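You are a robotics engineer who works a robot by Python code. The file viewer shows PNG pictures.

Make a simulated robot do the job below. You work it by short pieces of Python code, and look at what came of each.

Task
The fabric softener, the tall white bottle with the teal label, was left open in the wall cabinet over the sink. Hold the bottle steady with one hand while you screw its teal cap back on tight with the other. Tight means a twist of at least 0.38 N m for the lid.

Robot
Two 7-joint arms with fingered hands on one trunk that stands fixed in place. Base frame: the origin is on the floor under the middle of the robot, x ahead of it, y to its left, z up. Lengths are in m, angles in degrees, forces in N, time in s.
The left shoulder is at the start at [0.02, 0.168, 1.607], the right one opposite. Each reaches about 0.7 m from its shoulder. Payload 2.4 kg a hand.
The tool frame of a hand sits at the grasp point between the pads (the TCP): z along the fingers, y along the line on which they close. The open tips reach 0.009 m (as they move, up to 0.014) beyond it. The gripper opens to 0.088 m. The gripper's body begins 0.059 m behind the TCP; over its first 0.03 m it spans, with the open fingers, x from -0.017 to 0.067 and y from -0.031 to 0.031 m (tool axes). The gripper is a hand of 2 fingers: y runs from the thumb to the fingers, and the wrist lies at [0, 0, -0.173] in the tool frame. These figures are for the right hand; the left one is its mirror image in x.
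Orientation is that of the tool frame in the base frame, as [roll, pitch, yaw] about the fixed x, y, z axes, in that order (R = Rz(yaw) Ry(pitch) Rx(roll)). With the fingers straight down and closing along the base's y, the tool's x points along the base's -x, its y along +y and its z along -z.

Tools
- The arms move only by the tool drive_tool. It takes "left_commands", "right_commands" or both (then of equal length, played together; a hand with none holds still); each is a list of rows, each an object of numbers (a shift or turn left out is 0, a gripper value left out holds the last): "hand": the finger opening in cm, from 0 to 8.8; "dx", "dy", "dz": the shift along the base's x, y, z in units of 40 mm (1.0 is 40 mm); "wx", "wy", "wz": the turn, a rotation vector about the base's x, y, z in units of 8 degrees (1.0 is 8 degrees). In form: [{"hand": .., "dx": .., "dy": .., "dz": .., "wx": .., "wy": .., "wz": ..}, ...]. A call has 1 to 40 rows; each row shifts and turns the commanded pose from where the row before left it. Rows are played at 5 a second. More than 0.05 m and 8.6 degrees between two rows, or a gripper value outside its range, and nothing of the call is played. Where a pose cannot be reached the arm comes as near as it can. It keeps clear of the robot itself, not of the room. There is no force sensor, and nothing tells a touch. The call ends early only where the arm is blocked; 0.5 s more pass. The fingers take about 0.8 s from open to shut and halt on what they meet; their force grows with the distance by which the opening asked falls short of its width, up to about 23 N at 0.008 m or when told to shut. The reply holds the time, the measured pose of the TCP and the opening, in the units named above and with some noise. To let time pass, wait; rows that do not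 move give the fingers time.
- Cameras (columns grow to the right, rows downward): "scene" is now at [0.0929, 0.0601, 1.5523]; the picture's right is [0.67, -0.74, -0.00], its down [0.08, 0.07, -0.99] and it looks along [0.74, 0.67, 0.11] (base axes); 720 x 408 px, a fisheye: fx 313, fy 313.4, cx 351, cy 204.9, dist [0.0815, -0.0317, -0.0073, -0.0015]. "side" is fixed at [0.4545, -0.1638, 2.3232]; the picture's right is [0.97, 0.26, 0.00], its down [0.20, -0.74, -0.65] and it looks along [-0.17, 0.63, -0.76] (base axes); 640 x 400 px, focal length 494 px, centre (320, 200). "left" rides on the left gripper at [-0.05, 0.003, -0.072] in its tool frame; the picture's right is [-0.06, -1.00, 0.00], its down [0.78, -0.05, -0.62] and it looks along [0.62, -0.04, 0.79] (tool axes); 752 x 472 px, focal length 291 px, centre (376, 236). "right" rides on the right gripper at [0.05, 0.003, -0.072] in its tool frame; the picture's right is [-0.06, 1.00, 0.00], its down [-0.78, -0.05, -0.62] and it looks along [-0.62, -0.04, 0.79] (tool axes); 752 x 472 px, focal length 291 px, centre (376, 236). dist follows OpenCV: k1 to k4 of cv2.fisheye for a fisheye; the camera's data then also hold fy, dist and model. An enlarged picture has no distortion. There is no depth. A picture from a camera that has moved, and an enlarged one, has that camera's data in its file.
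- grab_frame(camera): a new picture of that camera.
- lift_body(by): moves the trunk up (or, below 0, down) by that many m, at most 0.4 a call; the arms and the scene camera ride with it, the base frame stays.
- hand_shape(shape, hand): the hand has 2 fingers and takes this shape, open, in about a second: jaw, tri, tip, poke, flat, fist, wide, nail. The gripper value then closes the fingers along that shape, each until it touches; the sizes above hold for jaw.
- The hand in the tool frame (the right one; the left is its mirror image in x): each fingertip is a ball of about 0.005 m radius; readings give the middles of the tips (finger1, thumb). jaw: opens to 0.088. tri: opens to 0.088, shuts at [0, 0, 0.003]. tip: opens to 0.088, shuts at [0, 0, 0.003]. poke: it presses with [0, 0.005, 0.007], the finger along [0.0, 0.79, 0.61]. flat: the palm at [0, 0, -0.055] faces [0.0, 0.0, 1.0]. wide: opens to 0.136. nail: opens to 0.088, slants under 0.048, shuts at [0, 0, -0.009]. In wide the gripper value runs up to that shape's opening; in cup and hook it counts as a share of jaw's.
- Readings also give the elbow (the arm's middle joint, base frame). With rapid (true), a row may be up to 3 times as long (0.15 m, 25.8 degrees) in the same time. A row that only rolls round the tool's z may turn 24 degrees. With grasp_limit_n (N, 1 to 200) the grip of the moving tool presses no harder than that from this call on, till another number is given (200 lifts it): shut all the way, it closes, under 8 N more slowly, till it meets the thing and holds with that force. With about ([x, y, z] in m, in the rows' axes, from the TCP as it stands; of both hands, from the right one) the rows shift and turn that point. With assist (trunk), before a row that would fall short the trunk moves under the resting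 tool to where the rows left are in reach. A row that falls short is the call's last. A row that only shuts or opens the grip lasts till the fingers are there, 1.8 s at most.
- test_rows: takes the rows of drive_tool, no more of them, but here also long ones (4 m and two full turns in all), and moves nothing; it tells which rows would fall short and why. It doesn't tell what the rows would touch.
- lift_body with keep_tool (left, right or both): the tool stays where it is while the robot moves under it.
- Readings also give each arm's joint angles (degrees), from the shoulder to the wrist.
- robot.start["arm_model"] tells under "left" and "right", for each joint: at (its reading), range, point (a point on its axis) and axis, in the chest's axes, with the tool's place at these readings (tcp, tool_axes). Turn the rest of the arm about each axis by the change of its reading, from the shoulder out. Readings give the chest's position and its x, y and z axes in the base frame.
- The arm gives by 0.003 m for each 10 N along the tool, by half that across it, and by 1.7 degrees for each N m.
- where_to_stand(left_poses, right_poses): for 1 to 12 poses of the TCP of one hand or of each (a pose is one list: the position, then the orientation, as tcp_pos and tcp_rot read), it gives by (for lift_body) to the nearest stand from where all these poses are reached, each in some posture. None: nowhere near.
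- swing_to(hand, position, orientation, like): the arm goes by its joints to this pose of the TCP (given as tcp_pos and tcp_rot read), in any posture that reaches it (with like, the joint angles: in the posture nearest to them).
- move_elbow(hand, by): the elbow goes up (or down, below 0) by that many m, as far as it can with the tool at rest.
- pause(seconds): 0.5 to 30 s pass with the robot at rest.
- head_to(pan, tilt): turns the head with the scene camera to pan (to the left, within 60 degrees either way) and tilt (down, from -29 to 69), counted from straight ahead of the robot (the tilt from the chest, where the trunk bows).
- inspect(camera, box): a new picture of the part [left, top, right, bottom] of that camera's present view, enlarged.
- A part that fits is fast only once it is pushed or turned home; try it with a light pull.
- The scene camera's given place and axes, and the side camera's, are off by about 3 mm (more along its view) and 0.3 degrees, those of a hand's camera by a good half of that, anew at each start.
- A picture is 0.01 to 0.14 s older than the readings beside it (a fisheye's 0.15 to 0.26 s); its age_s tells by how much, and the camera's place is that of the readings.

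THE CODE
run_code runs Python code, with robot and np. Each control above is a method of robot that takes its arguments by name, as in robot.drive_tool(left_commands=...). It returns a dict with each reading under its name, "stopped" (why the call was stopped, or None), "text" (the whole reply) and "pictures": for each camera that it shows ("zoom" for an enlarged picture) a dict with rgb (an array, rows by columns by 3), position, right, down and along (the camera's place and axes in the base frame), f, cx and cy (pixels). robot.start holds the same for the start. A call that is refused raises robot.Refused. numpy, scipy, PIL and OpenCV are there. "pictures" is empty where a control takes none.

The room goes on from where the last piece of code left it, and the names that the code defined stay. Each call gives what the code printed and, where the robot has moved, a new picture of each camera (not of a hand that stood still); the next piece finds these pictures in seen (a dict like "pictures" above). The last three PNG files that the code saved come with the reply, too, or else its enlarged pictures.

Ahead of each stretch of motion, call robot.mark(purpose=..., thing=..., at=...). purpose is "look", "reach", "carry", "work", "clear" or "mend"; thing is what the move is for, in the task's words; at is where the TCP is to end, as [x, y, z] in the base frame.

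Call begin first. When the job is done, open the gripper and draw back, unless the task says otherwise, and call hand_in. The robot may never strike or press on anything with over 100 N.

Request:
begin()

```text
The code runs in /workdir/runs/start0.
t: 0.0
left_tcp_pos: [0.2417, 0.3191, 1.7837]
left_tcp_rot: [-180.0, -0.1, 180.0]
left_grip_width: 0.088
left_shape: jaw
left_fingertips: [[-0.0003, 0.0489, 0.0039], [0.0007, -0.0502, 0.0029]]
left_joint angles: [6.2, 144.1, 15.4, 77.6, -36.2, 115.2, -84.7]
left_elbow: [0.019, 0.3198, 1.8315]
right_tcp_pos: [0.2502, 0.0082, 1.7846]
right_tcp_rot: [180.0, 0.0, -179.9]
right_grip_width: 0.0882
right_shape: jaw
right_fingertips: [[0.0005, 0.0491, 0.0035], [-0.0008, -0.0496, 0.0035]]
right_joint angles: [154.1, 11.5, -101.0, 72.4, -29.8, 110.6, 156.4]
right_elbow: [0.1424, -0.1958, 1.8477]
trunk travel left (down, up): [-0.835, 0.015]
chest position: [0.0031, 0.0026, 1.6068]
chest axes: [[1.0, 0.0004, -0.0016], [-0.0004, 1.0, -0.0011], [0.0016, 0.0011, 1.0]]
head pan, tilt: [42.3, -6.4]
at 0 s; pictures: scene, right, left, side
```

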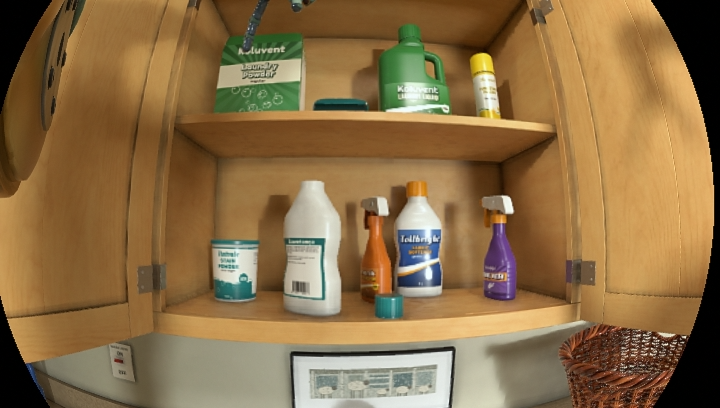

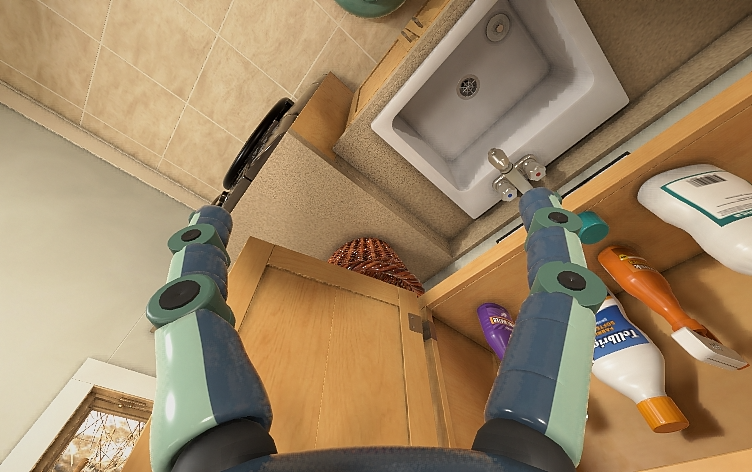

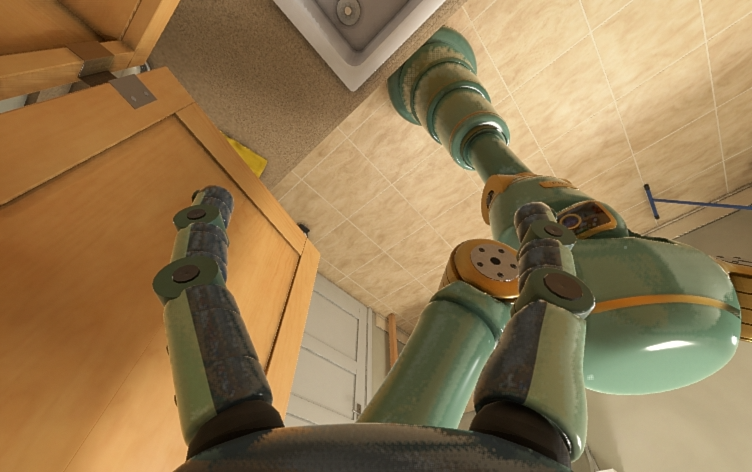

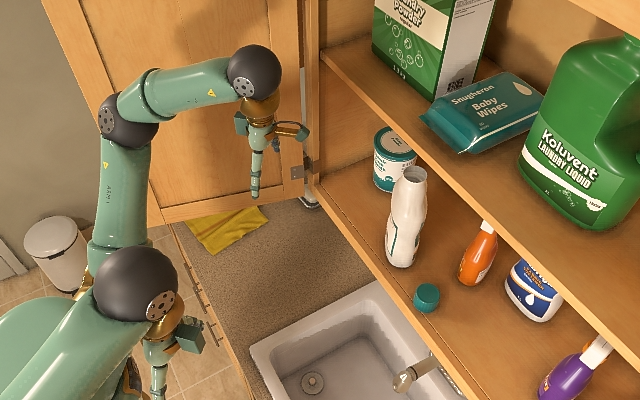

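```python
import json
s=robot.start
print(s.keys())
print(json.dumps(s['arm_model'],default=lambda o: np.asarray(o).tolist()))
for k,p in s['pictures'].items():
    print(k,{a:(b if a!='rgb' else b.shape) for a,b in p.items()})
from PIL import Image
r1=robot.inspect(camera='scene',box=[260,160,440,340])
r2=robot.inspect(camera='side',box=[350,150,480,330])
r3=robot.inspect(camera='right',box=[552,130,752,330])
for r in (r1,r2,r3):
    p=r['pictures']['zoom']; print({a:(b if a!='rgb' else b.shape) for a,b in p.items()})
```

```text
dict_keys(['stopped', 'text', 't', 'left_tcp_pos', 'left_tcp_rot', 'left_grip_width', 'left_shape', 'left_fingertips', 'left_joint angles', 'left_elbow', 'right_tcp_pos', 'right_tcp_rot', 'right_grip_width', 'right_shape', 'right_fingertips', 'right_joint angles', 'right_elbow', 'trunk travel left (down, up)', 'chest position', 'chest axes', 'head pan, tilt', 'pictures', 'arm_model'])
{"left": {"at": [6.24, 144.06, 15.4, 77.57, -36.18, 115.23, -84.68], "range": [[-66.0, 170.0], [-23.0, 147.0], [-147.0, 147.0], [2.0, 144.0], [-164.0, 164.0], [-115.0, 115.0], [-172.0, 172.0]], "point": [[0.0171, 0.1019, 0.0005], [0.0171, 0.166, 0.0006], [0.0098, 0.2135, 0.0659], [0.0187, 0.3185, 0.2255], [0.0826, 0.3288, 0.2798], [0.2353, 0.3145, 0.3525], [0.2355, 0.3146, 0.2975]], "axis": [[0.0, -1.0, -0.0011], [0.9939, -0.0001, 0.1106], [0.0895, -0.586, -0.8054], [0.3265, 0.7812, -0.5321], [-0.8997, 0.0842, -0.4284], [0.0924, 0.9957, 0.0016], [-0.0026, -0.0014, 1.0]], "slides": [false, false, false, false, false, false, false], "tcp": [0.2358, 0.3148, 0.1794], "tool_axes": [[-1.0, -0.0003, -0.0026], [-0.0003, 1.0, 0.0014], [0.0026, 0.0014, -1.0]]}, "right": {"at": [154.07, 11.5, -101.0, 72.42, -29.75, 110.63, 156.41], "range": [[-66.0, 170.0], [-23.0, 147.0],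 [-147.0, 147.0], [2.0, 144.0], [-164.0, 164.0], [-115.0, 115.0], [-172.0, 172.0]], "point": [[0.0171, -0.1055, 0.0003], [0.0171, -0.1696, 0.0002], [0.0517, -0.1859, 0.0717], [0.1396, -0.1974, 0.2412], [0.1785, -0.1422, 0.292], [0.2419, 0.0031, 0.3524], [0.2421, 0.0033, 0.2974]], "axis": [[0.0, -1.0, -0.0011], [0.9001, 0.0005, -0.4356], [0.4269, -0.2004, 0.8818], [-0.867, 0.1864, 0.4621], [0.3739, 0.8564, 0.3561], [-0.9162, 0.4008, -0.0019], [0.0033, 0.0028, -1.0]], "slides": [false, false, false, false, false, false, false], "tcp": [0.2425, 0.0036, 0.1793], "tool_axes": [[-1.0, 0.0006, -0.0033], [0.0006, 1.0, 0.0028], [0.0033, 0.0028, -1.0]]}}
scene {'position': array([0.0929, 0.0601, 1.5523]), 'right': array([ 6.730e-01, -7.396e-01, -4.000e-04]), 'down': array([ 0.0801,  0.0734, -0.9941]), 'along': array([0.7353, 0.669 , 0.1087]), 'f': 313.0, 'cx': 351.0, 'cy': 204.9, 'fy': 313.4, 'dist': array([ 0.0815, -0.0317, -0.0073, -0.0015]), 'model': 'fisheye', 'age_s': 0.217, 'rgb': (408, 720, 3)}
right {'position': array([0.1983, 0.0108, 1.8547]), 'right': array([0.0625, 0.9981, 0.0012]), 'down': array([ 0.784 , -0.0499,  0.6188]), 'along': array([ 0.6177, -0.0378, -0.7855]), 'f': 291.3, 'cx': 376.0, 'cy': 236.0, 'age_s': 0.141, 'rgb': (472, 752, 3)}
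left {'position': array([0.2925, 0.3209, 1.8551]), 'right': array([ 6.430e-02, -9.979e-01, -3.000e-04]), 'down': array([-0.7831, -0.0506,  0.6199]), 'along': array([-0.6186, -0.0396, -0.7847]), 'f': 291.3, 'cx': 376.0, 'cy': 236.0, 'age_s': 0.142, 'rgb': (472, 752, 3)}
side {'position': array([ 0.4545, -0.1638,  2.3232]), 'right': array([0.9661, 0.2583, 0.    ]), 'down': array([ 0.1968, -0.736 , -0.6478]), 'along': array([-0.1673,  0.6258, -0.7618]), 'f': 493.5, 'cx': 320.0, 'cy': 200.0, 'age_s': 0.12, 'rgb': (400, 640, 3)}
{'position': array([0.0929, 0.0601, 1.5523]), 'right': array([ 6.730e-01, -7.396e-01, -4.000e-04]), 'down': array([ 0.0801,  0.0734, -0.9941]), 'along': array([0.7353, 0.669 , 0.1087]), 'f': 1164.4, 'cx': 364.0, 'cy': 175.2, 'age_s': 0.217, 'rgb': (720, 720, 3)}
{'position': array([ 0.4545, -0.1638,  2.3232]), 'right': array([0.9661, 0.2583, 0.    ]), 'down': array([ 0.1968, -0.736 , -0.6478]), 'along': array([-0.1673,  0.6258, -0.7618]), 'f': 1096.6, 'cx': 108.9, 'cy': 111.1, 'age_s': 0.12, 'rgb': (400, 640, 3)}
{'position': array([0.1983, 0.0108, 1.8547]), 'right': array([0.0625, 0.9981, 0.0012]), 'down': array([ 0.784 , -0.0499,  0.6188]), 'along': array([ 0.6177, -0.0378, -0.7855]), 'f': 687.4, 'cx': -135.4, 'cy': 250.2, 'age_s': 0.141, 'rgb': (472, 752, 3)}
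at 0 s; pictures: 002_zoom.png, 003_zoom.png, 004_zoom.png
```

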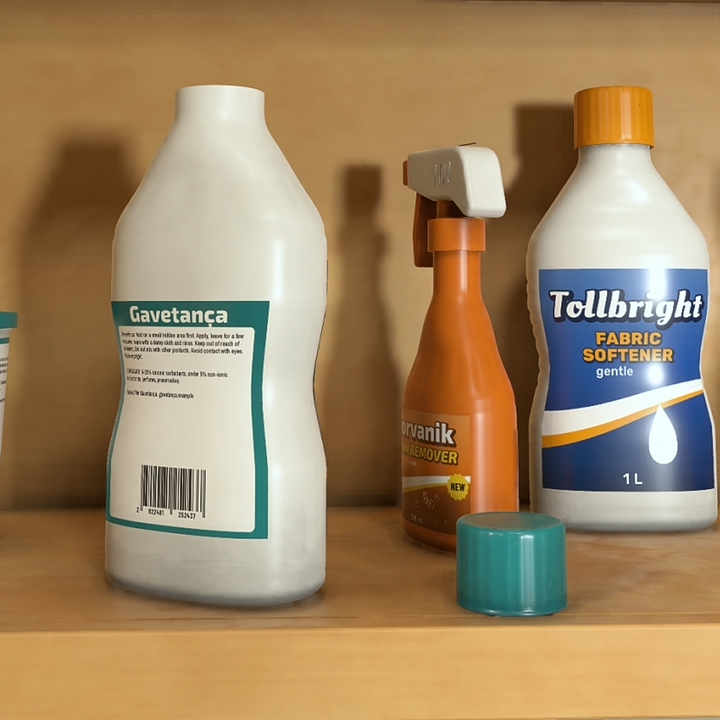

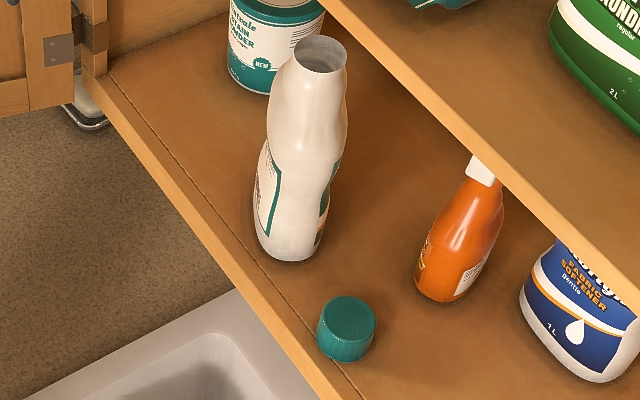

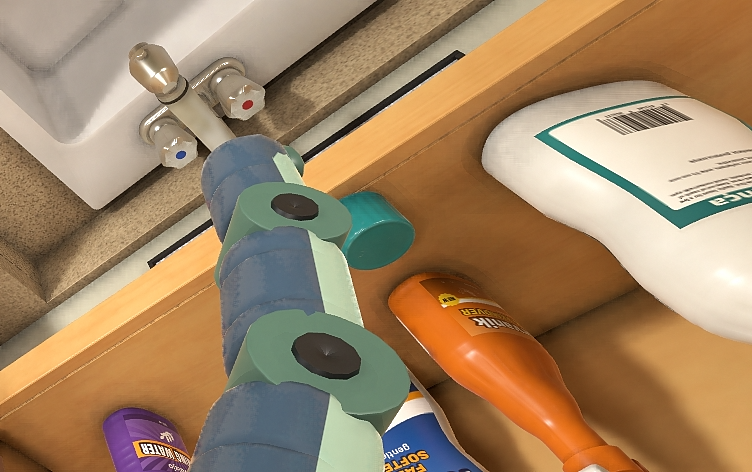

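```python
import cv2
from scipy.spatial.transform import Rotation as Rot
from scipy.optimize import least_squares
def ray(p,u,v):
    x=(u-p['cx'])/p['f']; y=(v-p['cy'])/p.get('fy',p['f'])
    if p.get('model')=='fisheye':
        rd=np.hypot(x,y); k=p['dist']; th=rd
        for _ in range(30):
            th=rd/(1+k[0]*th**2+k[1]*th**4+k[2]*th**6+k[3]*th**8)
        sc=np.tan(th)/max(rd,1e-9); x*=sc;y*=sc
    d=x*np.array(p['right'])+y*np.array(p['down'])+np.array(p['along'])
    return np.array(p['position']),d/np.linalg.norm(d)
def proj(p,P):
    P=np.atleast_2d(P)-np.array(p['position'])
    X=P@p['right'];Y=P@p['down'];Z=P@p['along']
    if p.get('model')=='fisheye':
        r=np.hypot(X,Y); th=np.arctan2(r,Z);k=p['dist']
        td=th*(1+k[0]*th**2+k[1]*th**4+k[2]*th**6+k[3]*th**8)
        x=X/r*td;y=Y/r*td
    else: x=X/Z;y=Y/Z
    return np.c_[x*p['f']+p['cx'],y*p.get('fy',p['f'])+p['cy']]
def tri(*rays):
    A=np.zeros((3,3));b=np.zeros(3)
    for o,d in rays:
        M=np.eye(3)-np.outer(d,d);A+=M;b+=M@o
    P=np.linalg.solve(A,b)
    return P,[round(float(np.linalg.norm(np.cross(P-o,d))),4) for o,d in rays]
def onz(p,u,v,z):
    o,d=ray(p,u,v);return o+d*(z-o[2])/d[2]
def zoom(cam,box,name=None):
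    p=robot.inspect(camera=cam,box=box)['pictures']['zoom']
    if name: Image.fromarray(p['rgb']).save(name)
    return p
S0=s['pictures']
Z1=r1['pictures']['zoom'];Z2=r2['pictures']['zoom'];Z3=r3['pictures']['zoom']
print('neck',tri(ray(Z1,220,90),ray(Z2,320.5,54)))
print('cap top',tri(ray(Z1,511,521),ray(Z2,347,317),ray(Z3,380,243)))
A=zoom('scene',[280,165,350,235],'a.png')
B=zoom('side',[380,155,450,200],'b.png')
C=zoom('side',[395,275,465,320],'c.png')
```

```text
neck (array([0.46231387, 0.4911601 , 1.65574465]), [0.0004, 0.0004])
cap top (array([0.53178932, 0.37089953, 1.45458008]), [0.0007, 0.0008, 0.0012])
at 0 s; pictures: a.png, b.png, c.png
```

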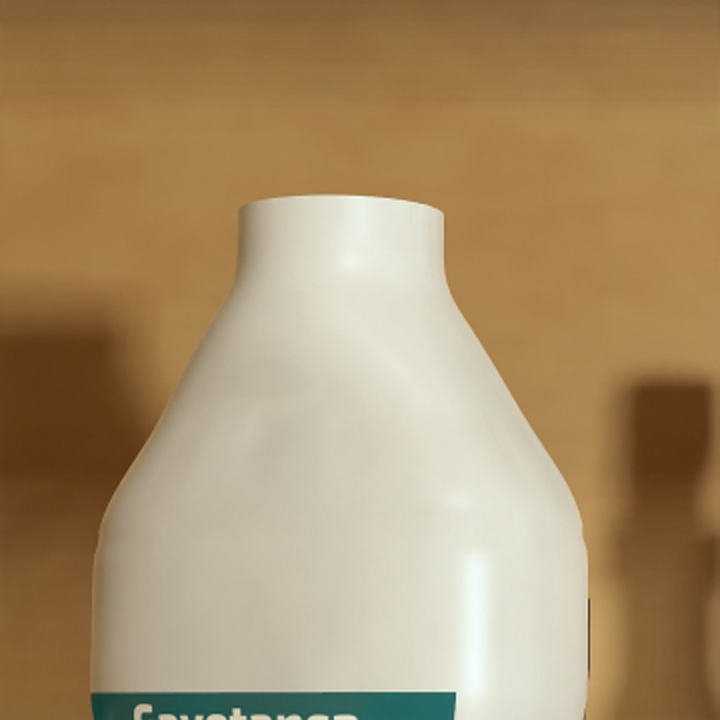

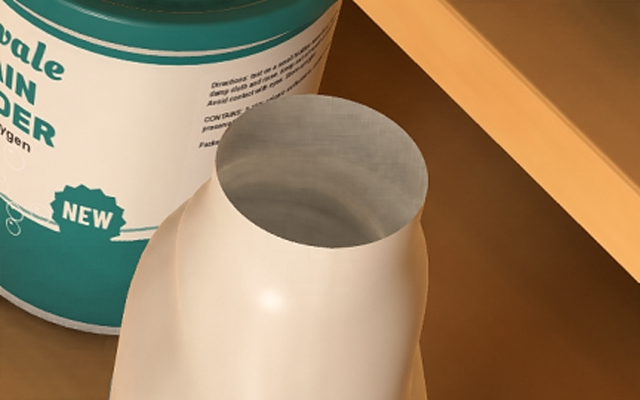

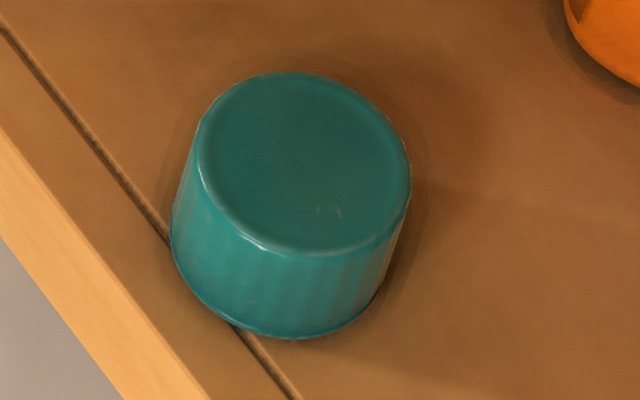

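```python
def circ(c,r,n=360):
    t=np.linspace(0,2*np.pi,n,endpoint=False)
    return np.c_[c[0]+r*np.cos(t),c[1]+r*np.sin(t),np.full(n,c[2])]
def dcirc(p,c,r,pts):
    q=proj(p,circ(c,r,1440));
    return np.array([np.min(np.linalg.norm(q-np.array(a),axis=1)) for a in pts])/p['f']*np.linalg.norm(np.array(c)-p['position'])
ptsA=[(239,208),(260,199.5),(300,195),(340,194.5),(390,198),(425,204),(444,213)]
ptsB=[(215.5,160),(228,123),(262,100),(308,94.5),(360,104),(405,131),(428,178),(415,217),(380,241),(335,248),(285,240),(240,212)]
f=lambda x:np.r_[dcirc(A,x[:3],x[3],ptsA),dcirc(B,x[:3],x[3],ptsB)]
o=least_squares(f,[.4623,.4912,1.655,.019],x_scale=.001,diff_step=1e-4);print('neck',o.x,np.abs(o.fun).max())
D=zoom('scene',[365,280,415,330],'a.png')
E=zoom('scene',[275,260,355,330],'b.png')
F=zoom('side',[365,200,445,280],'c.png')
```

```text
neck [0.46240311 0.49239647 1.65449008 0.02220734] 0.00041201725306001547
at 0 s; pictures: a.png, b.png, c.png
```

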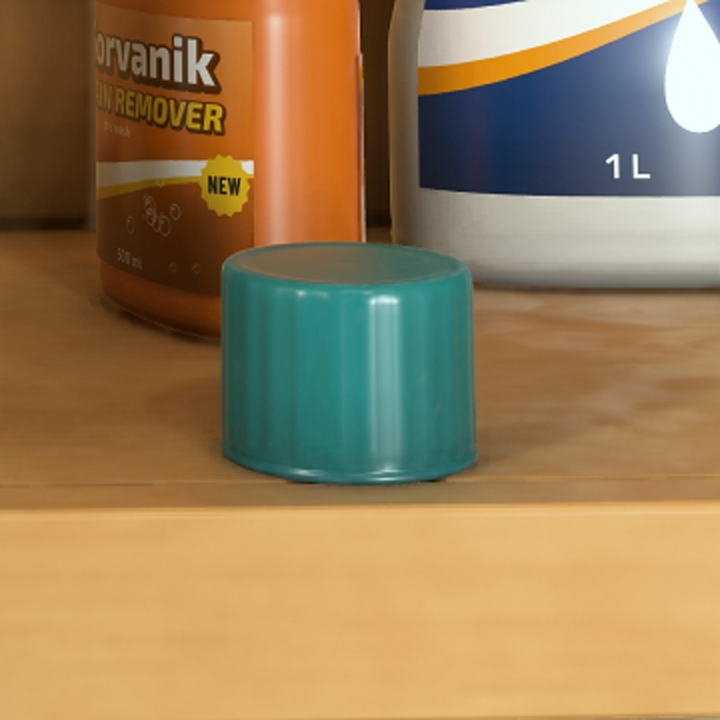

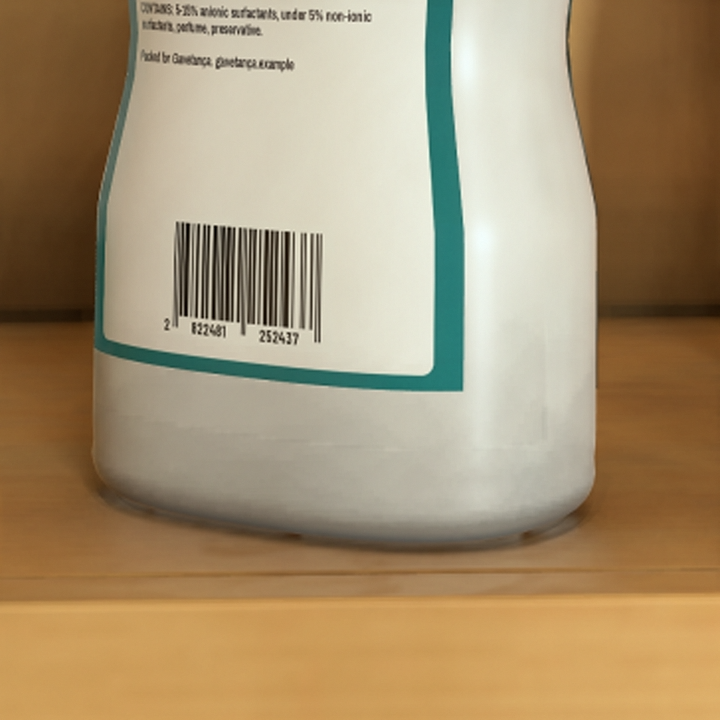

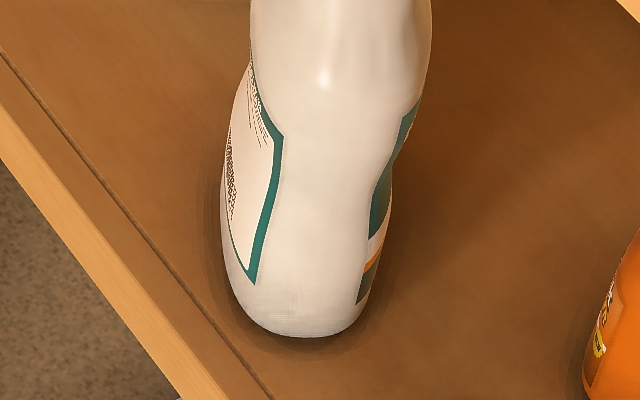

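```python
topD=[(222,266),(245,249),(290,243),(345,242),(400,246),(450,257),(471,273)]
botD=[(221,452),(250,470),(300,480),(360,485),(420,482),(465,470),(479,455)]
topC=[(200,122),(232,87),(285,71),(340,82),(385,113),(408,160),(411,190)]
botC=[(169,238),(180,277),(215,314),(265,336),(305,339),(350,325)]
def f(x):
    ct=[x[0],x[1],x[2]];cb=[x[0],x[1],x[3]]
    return np.r_[dcirc(D,ct,x[4],topD),dcirc(D,cb,x[5],botD),dcirc(C,ct,x[4],topC),dcirc(C,cb,x[5],botC)]
o=least_squares(f,[.5318,.371,1.4546,1.42,.024,.025],x_scale=.001,diff_step=1e-4);print('cap',o.x,np.abs(o.fun).max())
zs=o.x[3]
# shelf front edge
print('front edge')
for p,pts in [(Z2,[(85,82),(200,233),(325,398)]),(Z1,[(0,632),(360,629),(719,626)]),(Z3,[(0,373),(310,168),(545,2)]),(F,[(2,105),(222,398)])]:
    print([np.round(onz(p,*a,zs),4).tolist() for a in pts])
G=zoom('scene',[0,0,360,360],'a.png')
H=zoom('scene',[360,0,720,360],'b.png')
I=zoom('side',[240,0,640,250],'c.png')
```

```text
cap [0.53425183 0.37090368 1.45478394 1.41982843 0.02361033 0.0257973 ] 0.0023207096339547366
front edge
[[0.2196, 0.6123, 1.4198], [0.3839, 0.4488, 1.4198], [0.5268, 0.3058, 1.4198]]
[[0.355, 0.4978, 1.4198], [0.4561, 0.3929, 1.4198], [0.5587, 0.2864, 1.4198]]
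[[0.6946, 0.1074, 1.4198], [0.4841, 0.3222, 1.4198], [0.3694, 0.4286, 1.4198]]
[[0.3206, 0.5294, 1.4198], [0.4467, 0.4007, 1.4198]]
at 0 s; pictures: a.png, b.png, c.png
```

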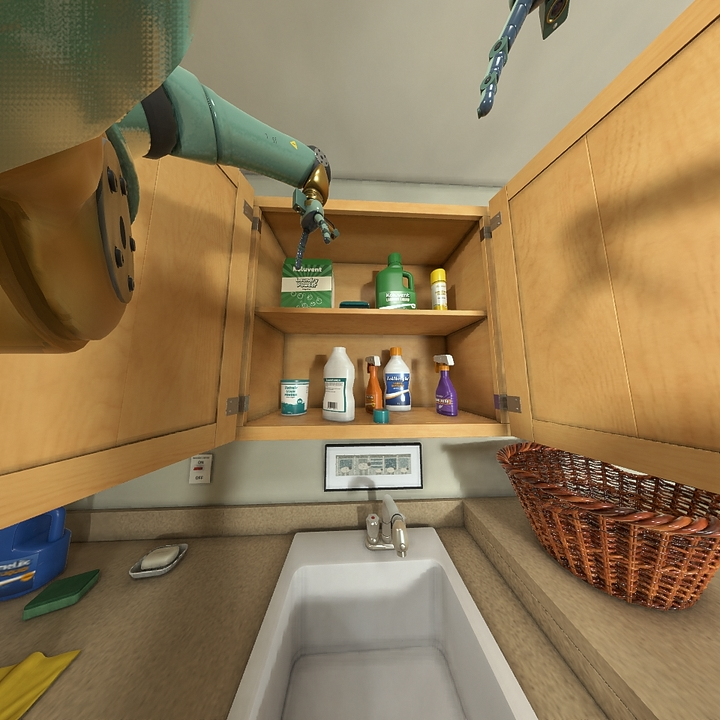

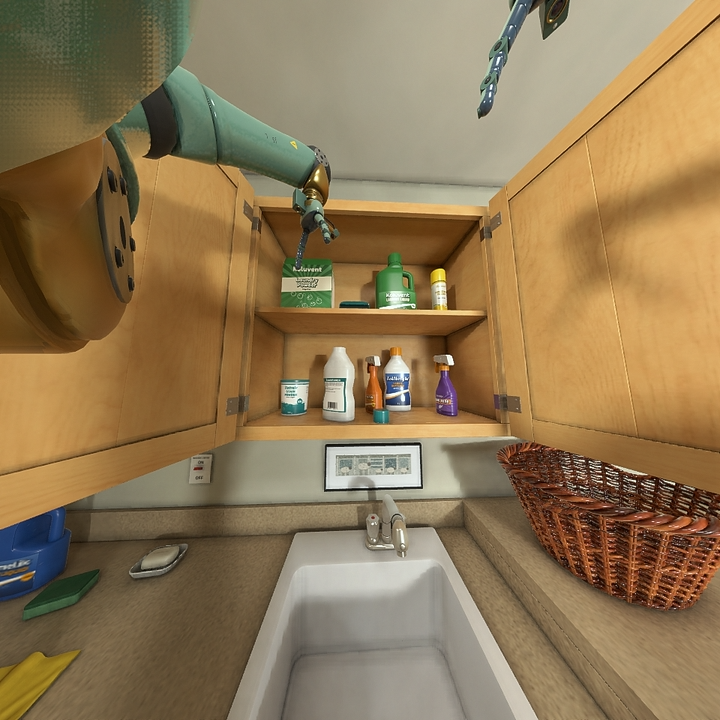

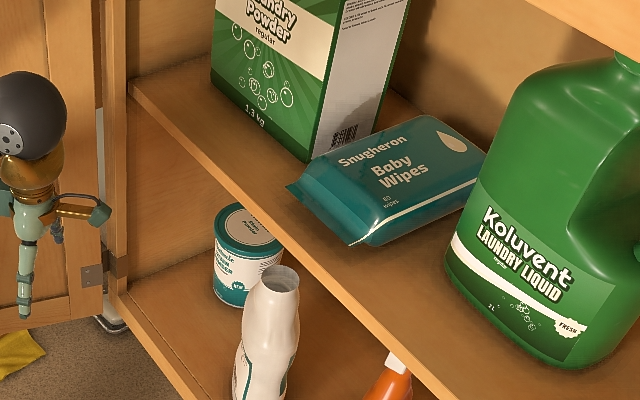

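```python
def plane(p,a,b):
    o,d1=ray(p,*a);_,d2=ray(p,*b);n=np.cross(d1,d2);n/=np.linalg.norm(n);return n,n@o
def line2(P1,P2,xs):
    out=[]
    for x in xs:
        out.append(np.linalg.solve(np.array([P1[0],P2[0],[1,-1,0]]),[P1[1],P2[1],x]))
    return np.round(out,4)
J=zoom('scene',[150,90,370,190],'a.png')
K=zoom('scene',[370,90,590,190],'b.png')
L=zoom('scene',[130,200,330,370],'c.png')
print({a:b for a,b in J.items() if a!='rgb'})
```

```text
{'position': array([0.0929, 0.0601, 1.5523]), 'right': array([ 6.730e-01, -7.396e-01, -4.000e-04]), 'down': array([ 0.0801,  0.0734, -0.9941]), 'along': array([0.7353, 0.669 , 0.1087]), 'f': 879.2, 'cx': 664.5, 'cy': 570.6, 'age_s': 0.217}
at 0 s; pictures: a.png, b.png, c.png
```

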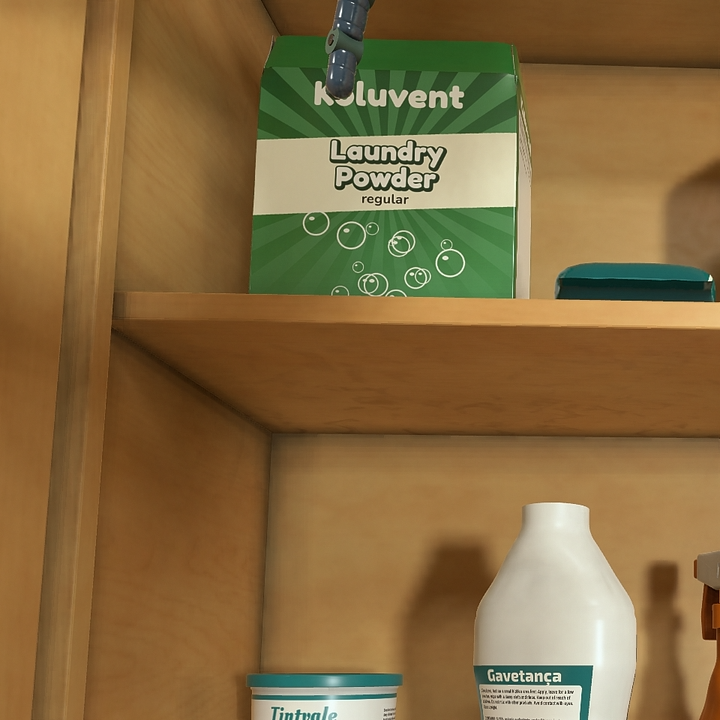

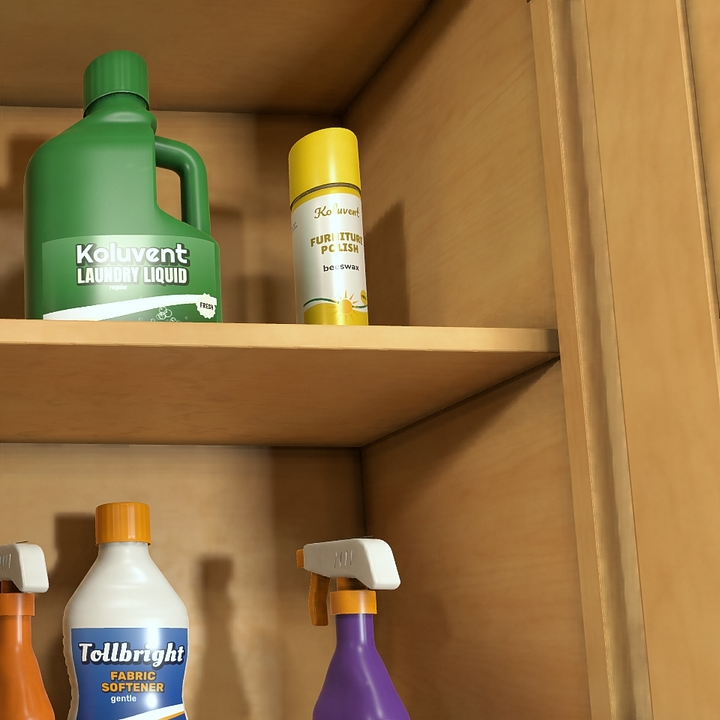

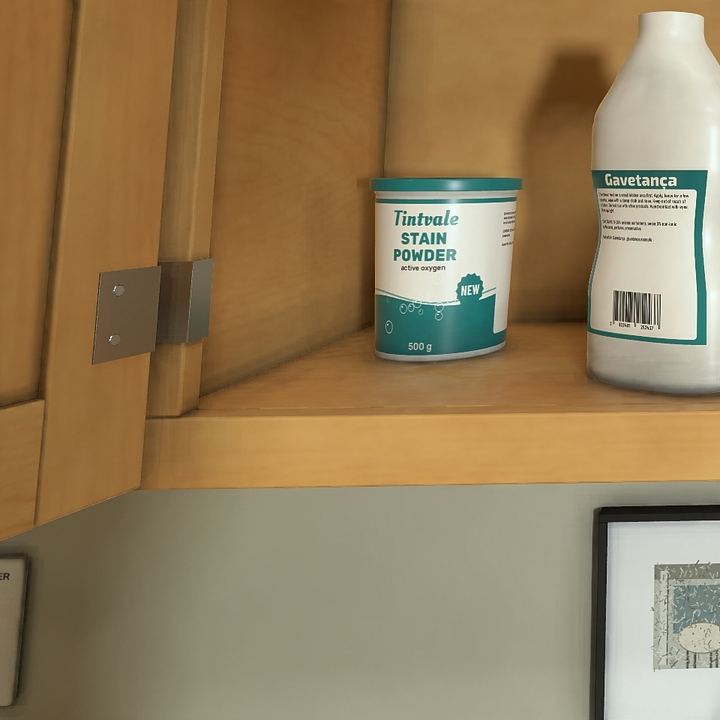

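```python
print('upper shelf top edge',line2(plane(J,(115,292),(719,302)),plane(I,(133,81),(462,398)),[-0.3,0,0.3]))
print('upper shelf bottom edge',line2(plane(J,(113,318),(719,329)),plane(I,(130,93),(437,398)),[-0.3,0,0.3]))
print('lower top edge',line2(plane(Z1,(0,632),(719,626)),plane(F,(2,105),(222,398)),[-0.3,0,0.3]))
print('lower top edge b',line2(plane(Z1,(0,632),(719,626)),plane(Z2,(100,80),(346,398)),[-0.3,0,0.3]))
print('hinge screw',tri(ray(L,117,290),ray(I,87,273)),tri(ray(L,114,339),ray(I,88,283)))
print('left stile corner',onz(L,181,415,zs),onz(Z2,95,78,zs))
print('back-left corner',onz(J,272,433,1.75))
print('back right', onz(K,361,446,1.75), 'front right',onz(K,558,351,1.75))
# door bottom edges
zb=1.385
print('L door', onz(L,140,487,zb),onz(L,0,541,zb),onz(G,236,440,zb),onz(G,0,529,zb))
print('L door side',onz(S0['side'],166,222,zb),onz(S0['side'],301,197,zb))
print('L door left cam',onz(S0['left'],165,68,zb),onz(S0['left'],320,254,zb))
print('R door', onz(G,512,436,zb),onz(G,719,492,zb))
print('R door right cam',onz(S0['right'],249,236,zb),onz(S0['right'],418,294,zb))
for nm,a,b in [('tub top',(L,447,183),(I,250,227)),('spray head',(Z1,460,160),(Z2,482,165))]:
    print(nm,tri(ray(*a),ray(*b)))
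print('orange base',onz(Z1,462,550,zs),onz(Z2,442,300,zs))
print('toll base',onz(Z1,625,532,zs),onz(Z2,575,372,zs))
print('purple',onz(S0['scene'],500,300,zs))
```

```text
upper shelf top edge [[0.2987 0.5987 1.7784]
 [0.4489 0.4489 1.779 ]
 [0.5991 0.2991 1.7797]]
upper shelf bottom edge [[0.2967 0.5967 1.7606]
 [0.4467 0.4467 1.7605]
 [0.5967 0.2967 1.7604]]
lower top edge [[0.2751 0.5751 1.4209]
 [0.4237 0.4237 1.4203]
 [0.5724 0.2724 1.4198]]
lower top edge b [[0.2772 0.5772 1.4201]
 [0.4278 0.4278 1.4188]
 [0.5785 0.2785 1.4175]]
hinge screw (array([0.1919326 , 0.58802554, 1.49455583]), [0.0, 0.0]) (array([0.19228559, 0.58991896, 1.47103952]), [0.0005, 0.0005])
left stile corner [0.23248585 0.62832656 1.41982843] [0.22874909 0.62090022 1.41982843]
back-left corner [0.40860677 0.79845629 1.75      ]
back right [0.92329917 0.27799622 1.75      ] front right [0.74336111 0.10780346 1.75      ]
L door [0.21731631 0.63296888 1.385     ] [0.1581947  0.59829226 1.385     ] [0.21971946 0.63254461 1.385     ] [-0.02467442  0.4969566   1.385     ]
L door side [-0.09133045  0.44418381  1.385     ] [0.19986269 0.60414076 1.385     ]
L door left cam [0.20459597 0.61415832 1.385     ] [-0.13540647  0.41482161  1.385     ]
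R door [0.76813066 0.07587376 1.385     ] [ 0.64810472 -0.15205764  1.385     ]
R door right cam [ 0.55113317 -0.27181739  1.385     ] [0.75361775 0.07902323 1.385     ]
tub top (array([0.40885673, 0.68989359, 1.54420846]), [0.0014, 0.0014])
spray head (array([0.60058415, 0.44063666, 1.62584387]), [0.0086, 0.0086])
orange base [0.6055197  0.45527524 1.41982843] [0.62005497 0.43350095 1.41982843]
toll base [0.70840011 0.4154044  1.41982843] [0.74067817 0.38900059 1.41982843]
purple [0.75935516 0.24519613 1.41982843]
at 0 s; pictures: none, as the robot has not moved
```

```python
NK=np.array([0.4624,0.4924,1.6545]); CAP=np.array([0.5335,0.3709,1.4548])
for nm,rs in [('lab BR',[(E,463,391),(F,256,285),(Z3,535,137)]),('lab TR',[(Z1,270,301),(F,284,136),(Z3,681,228)]),
              ('bar TR',[(E,321,234),(Z3,611,132)]),('bar TL',[(E,176,222),(Z3,692,119)])]:
    P,e=tri(*[ray(*a) for a in rs]);print(nm,np.round(P,4),np.round(P-NK,4),e)
def rpy(z,xdir):
    z=np.array(z,float);z/=np.linalg.norm(z);x=np.array(xdir,float);x-=z*(x@z);x/=np.linalg.norm(x)
    return Rot.from_matrix(np.c_[x,np.cross(z,x),z]).as_euler('xyz',degrees=True).tolist()
for nm,kw in [('R cap side',dict(right_poses=[[*CAP[:2],1.44,*rpy([.7,.7,-.2],[0,0,1])]])),
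              ('R bottle',dict(right_poses=[[*NK[:2],1.55,*rpy([.55,.83,0],[0,0,1])]])),
              ('L cap top',dict(left_poses=[[*CAP[:2],1.44,*rpy([.0,.0,-1],[1,0,0])]])),
              ('L cap side',dict(left_poses=[[*CAP[:2],1.44,*rpy([.9,.4,-.2],[0,0,-1])]])),
              ('L bottle +y',dict(left_poses=[[*NK[:2],1.54,*rpy([-.2,1,0],[0,0,-1])]]))]:
    try: print(nm,robot.where_to_stand(**kw)['text'])
    except Exception as e: print(nm,'ERR',e)
M=zoom('right',[620,140,752,290],'a.png')
N=zoom('side',[370,160,450,275],'b.png')
O=zoom('scene',[245,175,385,320],'c.png')
```

```text
lab BR [0.4501 0.4416 1.4497] [-0.0123 -0.0508 -0.2048] [0.0007, 0.0015, 0.0009]
lab TR [0.4497 0.4417 1.5527] [-0.0127 -0.0507 -0.1018] [0.0004, 0.001, 0.0013]
bar TR [0.4293 0.457  1.4796] [-0.0331 -0.0354 -0.1749] [0.002, 0.002]
bar TL [0.4245 0.4989 1.4792] [-0.0379  0.0065 -0.1753] [0.0002, 0.0002]
solution.py:74: UserWarning: Gimbal lock detected. Setting third angle to zero since it is not possible to uniquely determine all angles.
R cap side by: None
R bottle by: None
L cap top by: None
L cap side by: 0.0
L bottle +y by: None
at 0 s; pictures: scene, side, a.png, b.png, c.png
```

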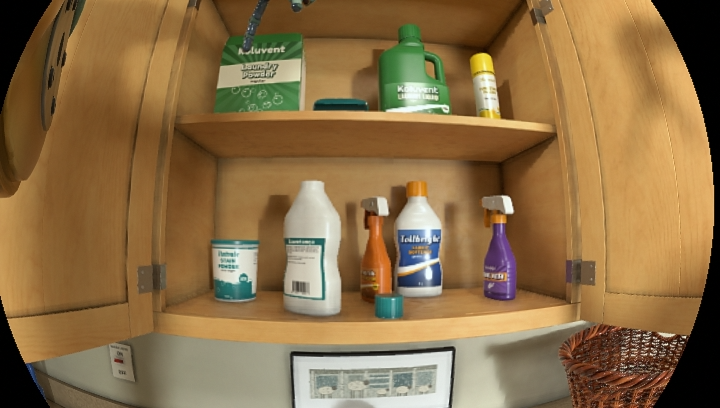

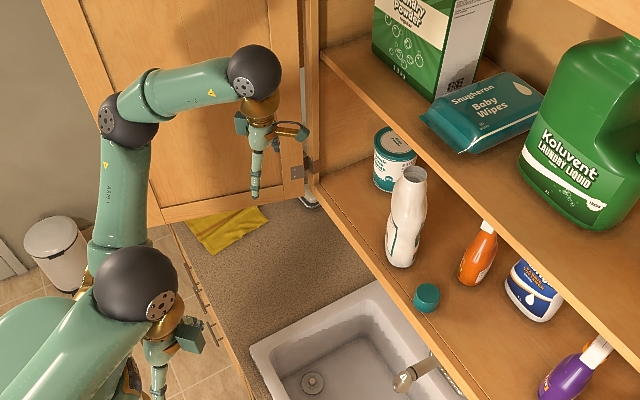

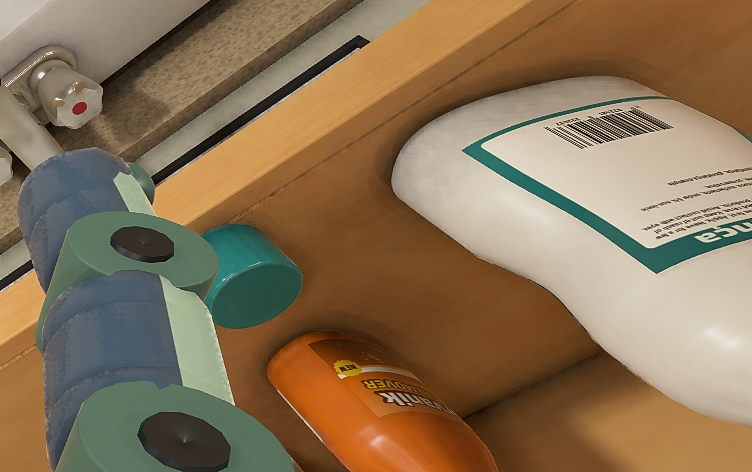

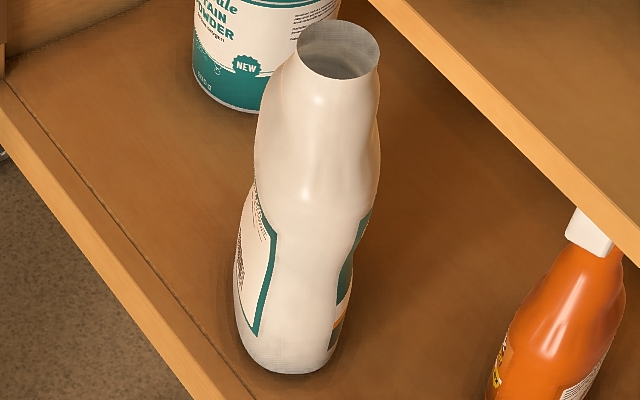

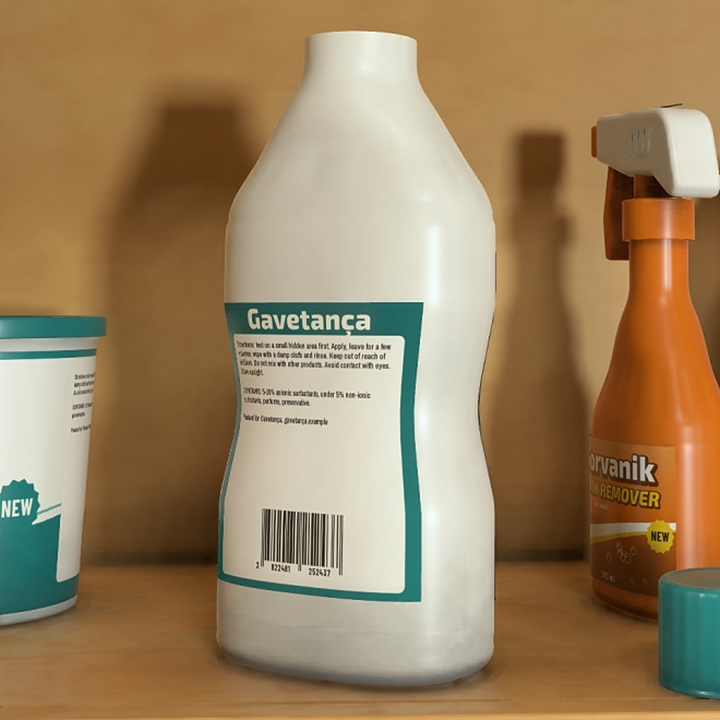

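```python
import warnings;warnings.filterwarnings('ignore')
def prof(z,x):
    phi,a,b,n,zw,hw,da,db=x[:8]
    t=np.clip((z-zw)/hw,-1,1);g=0.5*(1+np.cos(np.pi*t))
    return a-da*g,b-db*g
def body(x,zr=np.linspace(1.428,1.583,63),c=NK):
    phi=x[0];n=x[3];t=np.linspace(0,2*np.pi,180,endpoint=False)
    ea=np.array([np.cos(phi),np.sin(phi),0]);eb=np.array([-np.sin(phi),np.cos(phi),0])
    ca=np.sign(np.cos(t))*np.abs(np.cos(t))**(2/n);sa=np.sign(np.sin(t))*np.abs(np.sin(t))**(2/n)
    out=[]
    for z in zr:
        a,b=prof(z,x);out.append(np.array([c[0],c[1],z])+np.outer(a*ca,ea)+np.outer(b*sa,eb))
    return np.array(out)
def silres(p,x,pts):
    Bd=body(x);q=proj(p,Bd.reshape(-1,3)).reshape(Bd.shape[0],-1,2);out=[]
    for a in pts:
        # signed distance to the union of rings
        d=max(cv2.pointPolygonTest(r.astype(np.float32),(float(a[0]),float(a[1])),True) for r in q)
        out.append(d/p['f']*np.linalg.norm(NK-[0,0,.13]-p['position']))
    return np.array(out)
def inside(x,P):
    phi=x[0];n=x[3];d=np.array(P)-NK;a,b=prof(P[2],x)
    A_=d[0]*np.cos(phi)+d[1]*np.sin(phi);B_=-d[0]*np.sin(phi)+d[1]*np.cos(phi)
    return ((abs(A_/a)**n+abs(B_/b)**n)**(1/n)-1)*0.045
sO=[(226,245),(224,300),(232,360),(236,410),(229,480),(220,540),(217,620),(495,245),(496,295),(489,350),(479,405),(486,460),(495,520),(495,620)]
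sN=[(254,165),(250,200),(240,235),(234,285),(242,340),(380,165),(373,208),(354,260),(350,310),(338,345)]
sM=[(392,185),(405,148),(450,112),(520,90),(600,76),(660,92),(420,220),(470,251),(520,273),(560,298),(600,345),(660,380)]
P3=[(0.4501,0.4416,1.4497),(0.4497,0.4417,1.5527),(0.4245,0.4989,1.4792),(0.4293,0.457,1.4796)]
f=lambda x:np.r_[silres(O,x,sO),silres(N,x,sN),silres(M,x,sM)*.7,[inside(x,P)*.7 for P in P3]]
o=least_squares(f,[np.radians(105),.058,.036,2.6,1.515,.04,.006,.004],x_scale=[.05,.002,.002,.2,.005,.005,.001,.001],diff_step=2e-3)
BX=o.x;print(np.degrees(BX[0]),BX[1:],np.round(o.fun*1000,1))
```

```text
98.09805170585174 [ 5.67027758e-02  3.55866121e-02  2.50539059e+00  1.51784249e+00
  4.09020990e-02 -8.64173202e-04  1.53964573e-02] [ 0.2 -1.2 -1.  -0.4  1.3  0.7  0.2 -0.8 -0.6 -0.3 -0.   0.6 -0.3 -0.3
  1.6  2.5  1.8  2.6  2.5  1.2 -0.8  0.2 -3.  -1.8 -1.1 -1.5 -1.2 -0.3
 -1.7 -2.  -2.3  0.1 -0.3  1.   0.2  4.9 -1.4 -1.1  1.2  4.3]
at 0 s; pictures: none, as the robot has not moved
```

```python
AM=s['arm_model']
CH=np.array(s['chest position']);CA=np.array(s['chest axes']).T
def fk(h,q,full=False):
    m=AM[h];R=np.eye(3);t=np.zeros(3);pts=[];axs=[]
    for i in range(7):
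        p=np.array(m['point'][i]);a=np.array(m['axis'][i]);a=a/np.linalg.norm(a)
        pts.append(R@p+t);axs.append(R@a)
        th=np.radians(q[i]-m['at'][i]);Kx=np.array([[0,-a[2],a[1]],[a[2],0,-a[0]],[-a[1],a[0],0]])
        Ri=np.eye(3)+np.sin(th)*Kx+(1-np.cos(th))*Kx@Kx
        t=R@(p-Ri@p)+t;R=R@Ri
    P=CH+CA@(R@np.array(m['tcp'])+t);Rt=CA@R@np.array(m['tool_axes']).T
    if full: return P,Rt,np.array([CH+CA@p for p in pts]),np.array([CA@a for a in axs])
    return P,Rt
for h in ('left','right'):
    P,R,pts,_=fk(h,s[h+'_joint angles'],True);print(h,P,s[h+'_tcp_pos'],pts[3],s[h+'_elbow'],np.linalg.norm(pts[5]-pts[1]))
for e in (2,10,20,30,45,60,90,120,144):
    q=list(s['left_joint angles']);q[3]=e;pts=fk('left',q,True)[2];print(e,np.linalg.norm(pts[5]-pts[1]).round(3),end='; ')
def Rz_(az,pitch,xs):
    z=np.array([np.cos(np.radians(az))*np.cos(np.radians(pitch)),np.sin(np.radians(az))*np.cos(np.radians(pitch)),-np.sin(np.radians(pitch))])
    y=np.array([-np.sin(np.radians(az)),np.cos(np.radians(az)),0])*(-xs)   # xs=+1: tool x up
    return np.c_[np.cross(y,z),y,z]
def ik(h,P,R,q0,w=0.002):
    lo,hi=np.array(AM[h]['range']).T
    def f(q):
        p,r=fk(h,q);return np.r_[(p-P),0.2*Rot.from_matrix(r@R.T).as_rotvec(),w*np.radians(q-q0)]
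    o=least_squares(f,np.clip(q0,lo+.5,hi-.5),bounds=(lo,hi),x_scale=30)
    return o.x,np.linalg.norm(o.fun[:3]),np.degrees(np.linalg.norm(o.fun[3:6])/.2)
print(Rz_(0,0,1))
# finger outline in tool frame from right cam
Rt=Rot.from_euler('xyz',s['right_tcp_rot'],degrees=True).as_matrix();Pt=np.array(s['right_tcp_pos'])
def totool(u,v,x=0):
    o,d=ray(S0['right'],u,v);o=Rt.T@(o-Pt);d=Rt.T@d;return np.round(o+d*(x-o[0])/d[0],4)
for nm,a,x in [('tip in',(519,200),0),('tip',(540,188),0),('in2',(526,240),0),('in3',(527,295),0),('in4',(505,350),0),('in5',(485,415),0),('j3',(558,218),.009),('j2',(570,281),.012),('out',(605,295),0),('out2',(585,440),0),('palm',(376,447),0.017),('base',(520,470),0)]:
    print(nm,totool(*a,x))
```

```text
left [0.23924954 0.31757807 1.78533763] [0.2417, 0.3191, 1.7837] [0.02217883 0.32119974 1.83202426] [0.019, 0.3198, 1.8315] 0.4398099701685453
right [0.24599433 0.00652279 1.78589419] [0.2502, 0.0082, 1.7846] [ 0.14303878 -0.19447889  1.84805809] [0.1424, -0.1958, 1.8477] 0.45215851713328803
2 0.521; 10 0.523; 20 0.522; 30 0.516; 45 0.501; 60 0.478; 90 0.407; 120 0.308; 144 0.214; [[ 0.  0.  1.]
 [ 0. -1.  0.]
 [ 1. -0. -0.]]
tip in [0.     0.0457 0.0108]
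tip [0.     0.0553 0.0176]
in2 [ 0.      0.0399 -0.0092]
in3 [ 0.      0.0327 -0.0278]
in4 [ 0.      0.0236 -0.0405]
in5 [ 0.      0.0167 -0.0514]
j3 [ 0.009   0.0441 -0.0122]
j2 [ 0.012   0.0342 -0.0349]
out [ 0.      0.0488 -0.0287]
out2 [ 0.      0.0301 -0.0551]
palm [ 0.017   0.0005 -0.0602]
base [-0.      0.0195 -0.0584]
at 0 s; pictures: none, as the robot has not moved
```

```python
N1=zoom('side',[375,185,440,230]);N2=zoom('side',[375,225,440,270])
im=np.vstack([N1['rgb'],N2['rgb']]);Image.fromarray(im).save('a.png')
def edges(p,rows,xc,thr=0.30):
    hsv=cv2.cvtColor(p['rgb'],cv2.COLOR_RGB2HSV).astype(float);
    wood=(hsv[...,1]/255>thr)&(hsv[...,0]<30)
    out=[]
    for v in rows:
        r=wood[v];l=xc
        while not r[l-4:l].all(): l-=1
        k=xc
        while not r[k:k+4].all(): k+=1
        out.append((v,l-.5,k-.5))
    return out
eO=edges(O,range(40,650,20),360,0.42)
for v,l,k in eO:
    o1,d1=ray(O,l,v);o2,d2=ray(O,k,v)
    def off(o,d):
        t=((NK-o)[:2]@d[:2])/(d[:2]@d[:2]);P=o+t*d;return np.cross(d[:2]/np.linalg.norm(d[:2]),(P-NK)[:2]),P[2]
    print(v,l,k,np.round(off(o1,d1),4),np.round(off(o2,d2),4))
```

```text
40 306.5 416.5 [0.0208 1.6545] [-0.0218  1.6554]
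60 306.5 416.5 [0.0206 1.6467] [-0.0219  1.6475]
80 300.5 418.5 [0.0228 1.6388] [-0.0228  1.6396]
100 289.5 429.5 [0.0268 1.6308] [-0.0271  1.6317]
120 278.5 442.5 [0.0309 1.6229] [-0.0322  1.6239]
140 268.5 454.5 [0.0345 1.6151] [-0.0369  1.6161]
160 257.5 466.5 [0.0385 1.6073] [-0.0416  1.6082]
180 245.5 479.5 [0.0428 1.5996] [-0.0467  1.6004]
200 233.5 489.5 [0.0471 1.5918] [-0.0506  1.5926]
220 231.5 493.5 [0.0477 1.5843] [-0.0522  1.5849]
240 228.5 495.5 [0.0486 1.5767] [-0.053   1.5772]
260 228.5 495.5 [0.0484 1.5691] [-0.053   1.5695]
280 227.5 495.5 [0.0486 1.5616] [-0.053   1.5618]
300 226.5 495.5 [0.0488 1.5541] [-0.053   1.5541]
320 225.5 492.5 [0.049  1.5467] [-0.0519  1.5465]
340 228.5 488.5 [0.0478 1.5392] [-0.0504  1.5389]
360 231.5 486.5 [0.0465 1.5318] [-0.0497  1.5313]
380 235.5 480.5 [0.0449 1.5243] [-0.0474  1.5237]
400 236.5 478.5 [0.0443 1.5169] [-0.0467  1.5162]
420 235.5 480.5 [0.0445 1.5096] [-0.0475  1.5087]
440 231.5 481.5 [0.0458 1.5022] [-0.0479  1.5012]
460 227.5 486.5 [0.0471 1.495 ] [-0.0498  1.4937]
480 222.5 489.5 [0.0488 1.4877] [-0.051   1.4863]
500 218.5 493.5 [0.0501 1.4805] [-0.0525  1.4789]
520 217.5 494.5 [0.0503 1.4733] [-0.0529  1.4714]
540 217.5 494.5 [0.0501 1.466 ] [-0.0529  1.4641]
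560 216.5 494.5 [0.0503 1.4588] [-0.053   1.4567]
580 217.5 494.5 [0.0498 1.4516] [-0.053   1.4493]
600 216.5 493.5 [0.05   1.4445] [-0.0526  1.442 ]
620 219.5 493.5 [0.0487 1.4372] [-0.0527  1.4347]
640 220.5 493.5 [0.0482 1.4301] [-0.0527  1.4274]
at 0 s; pictures: a.png
```

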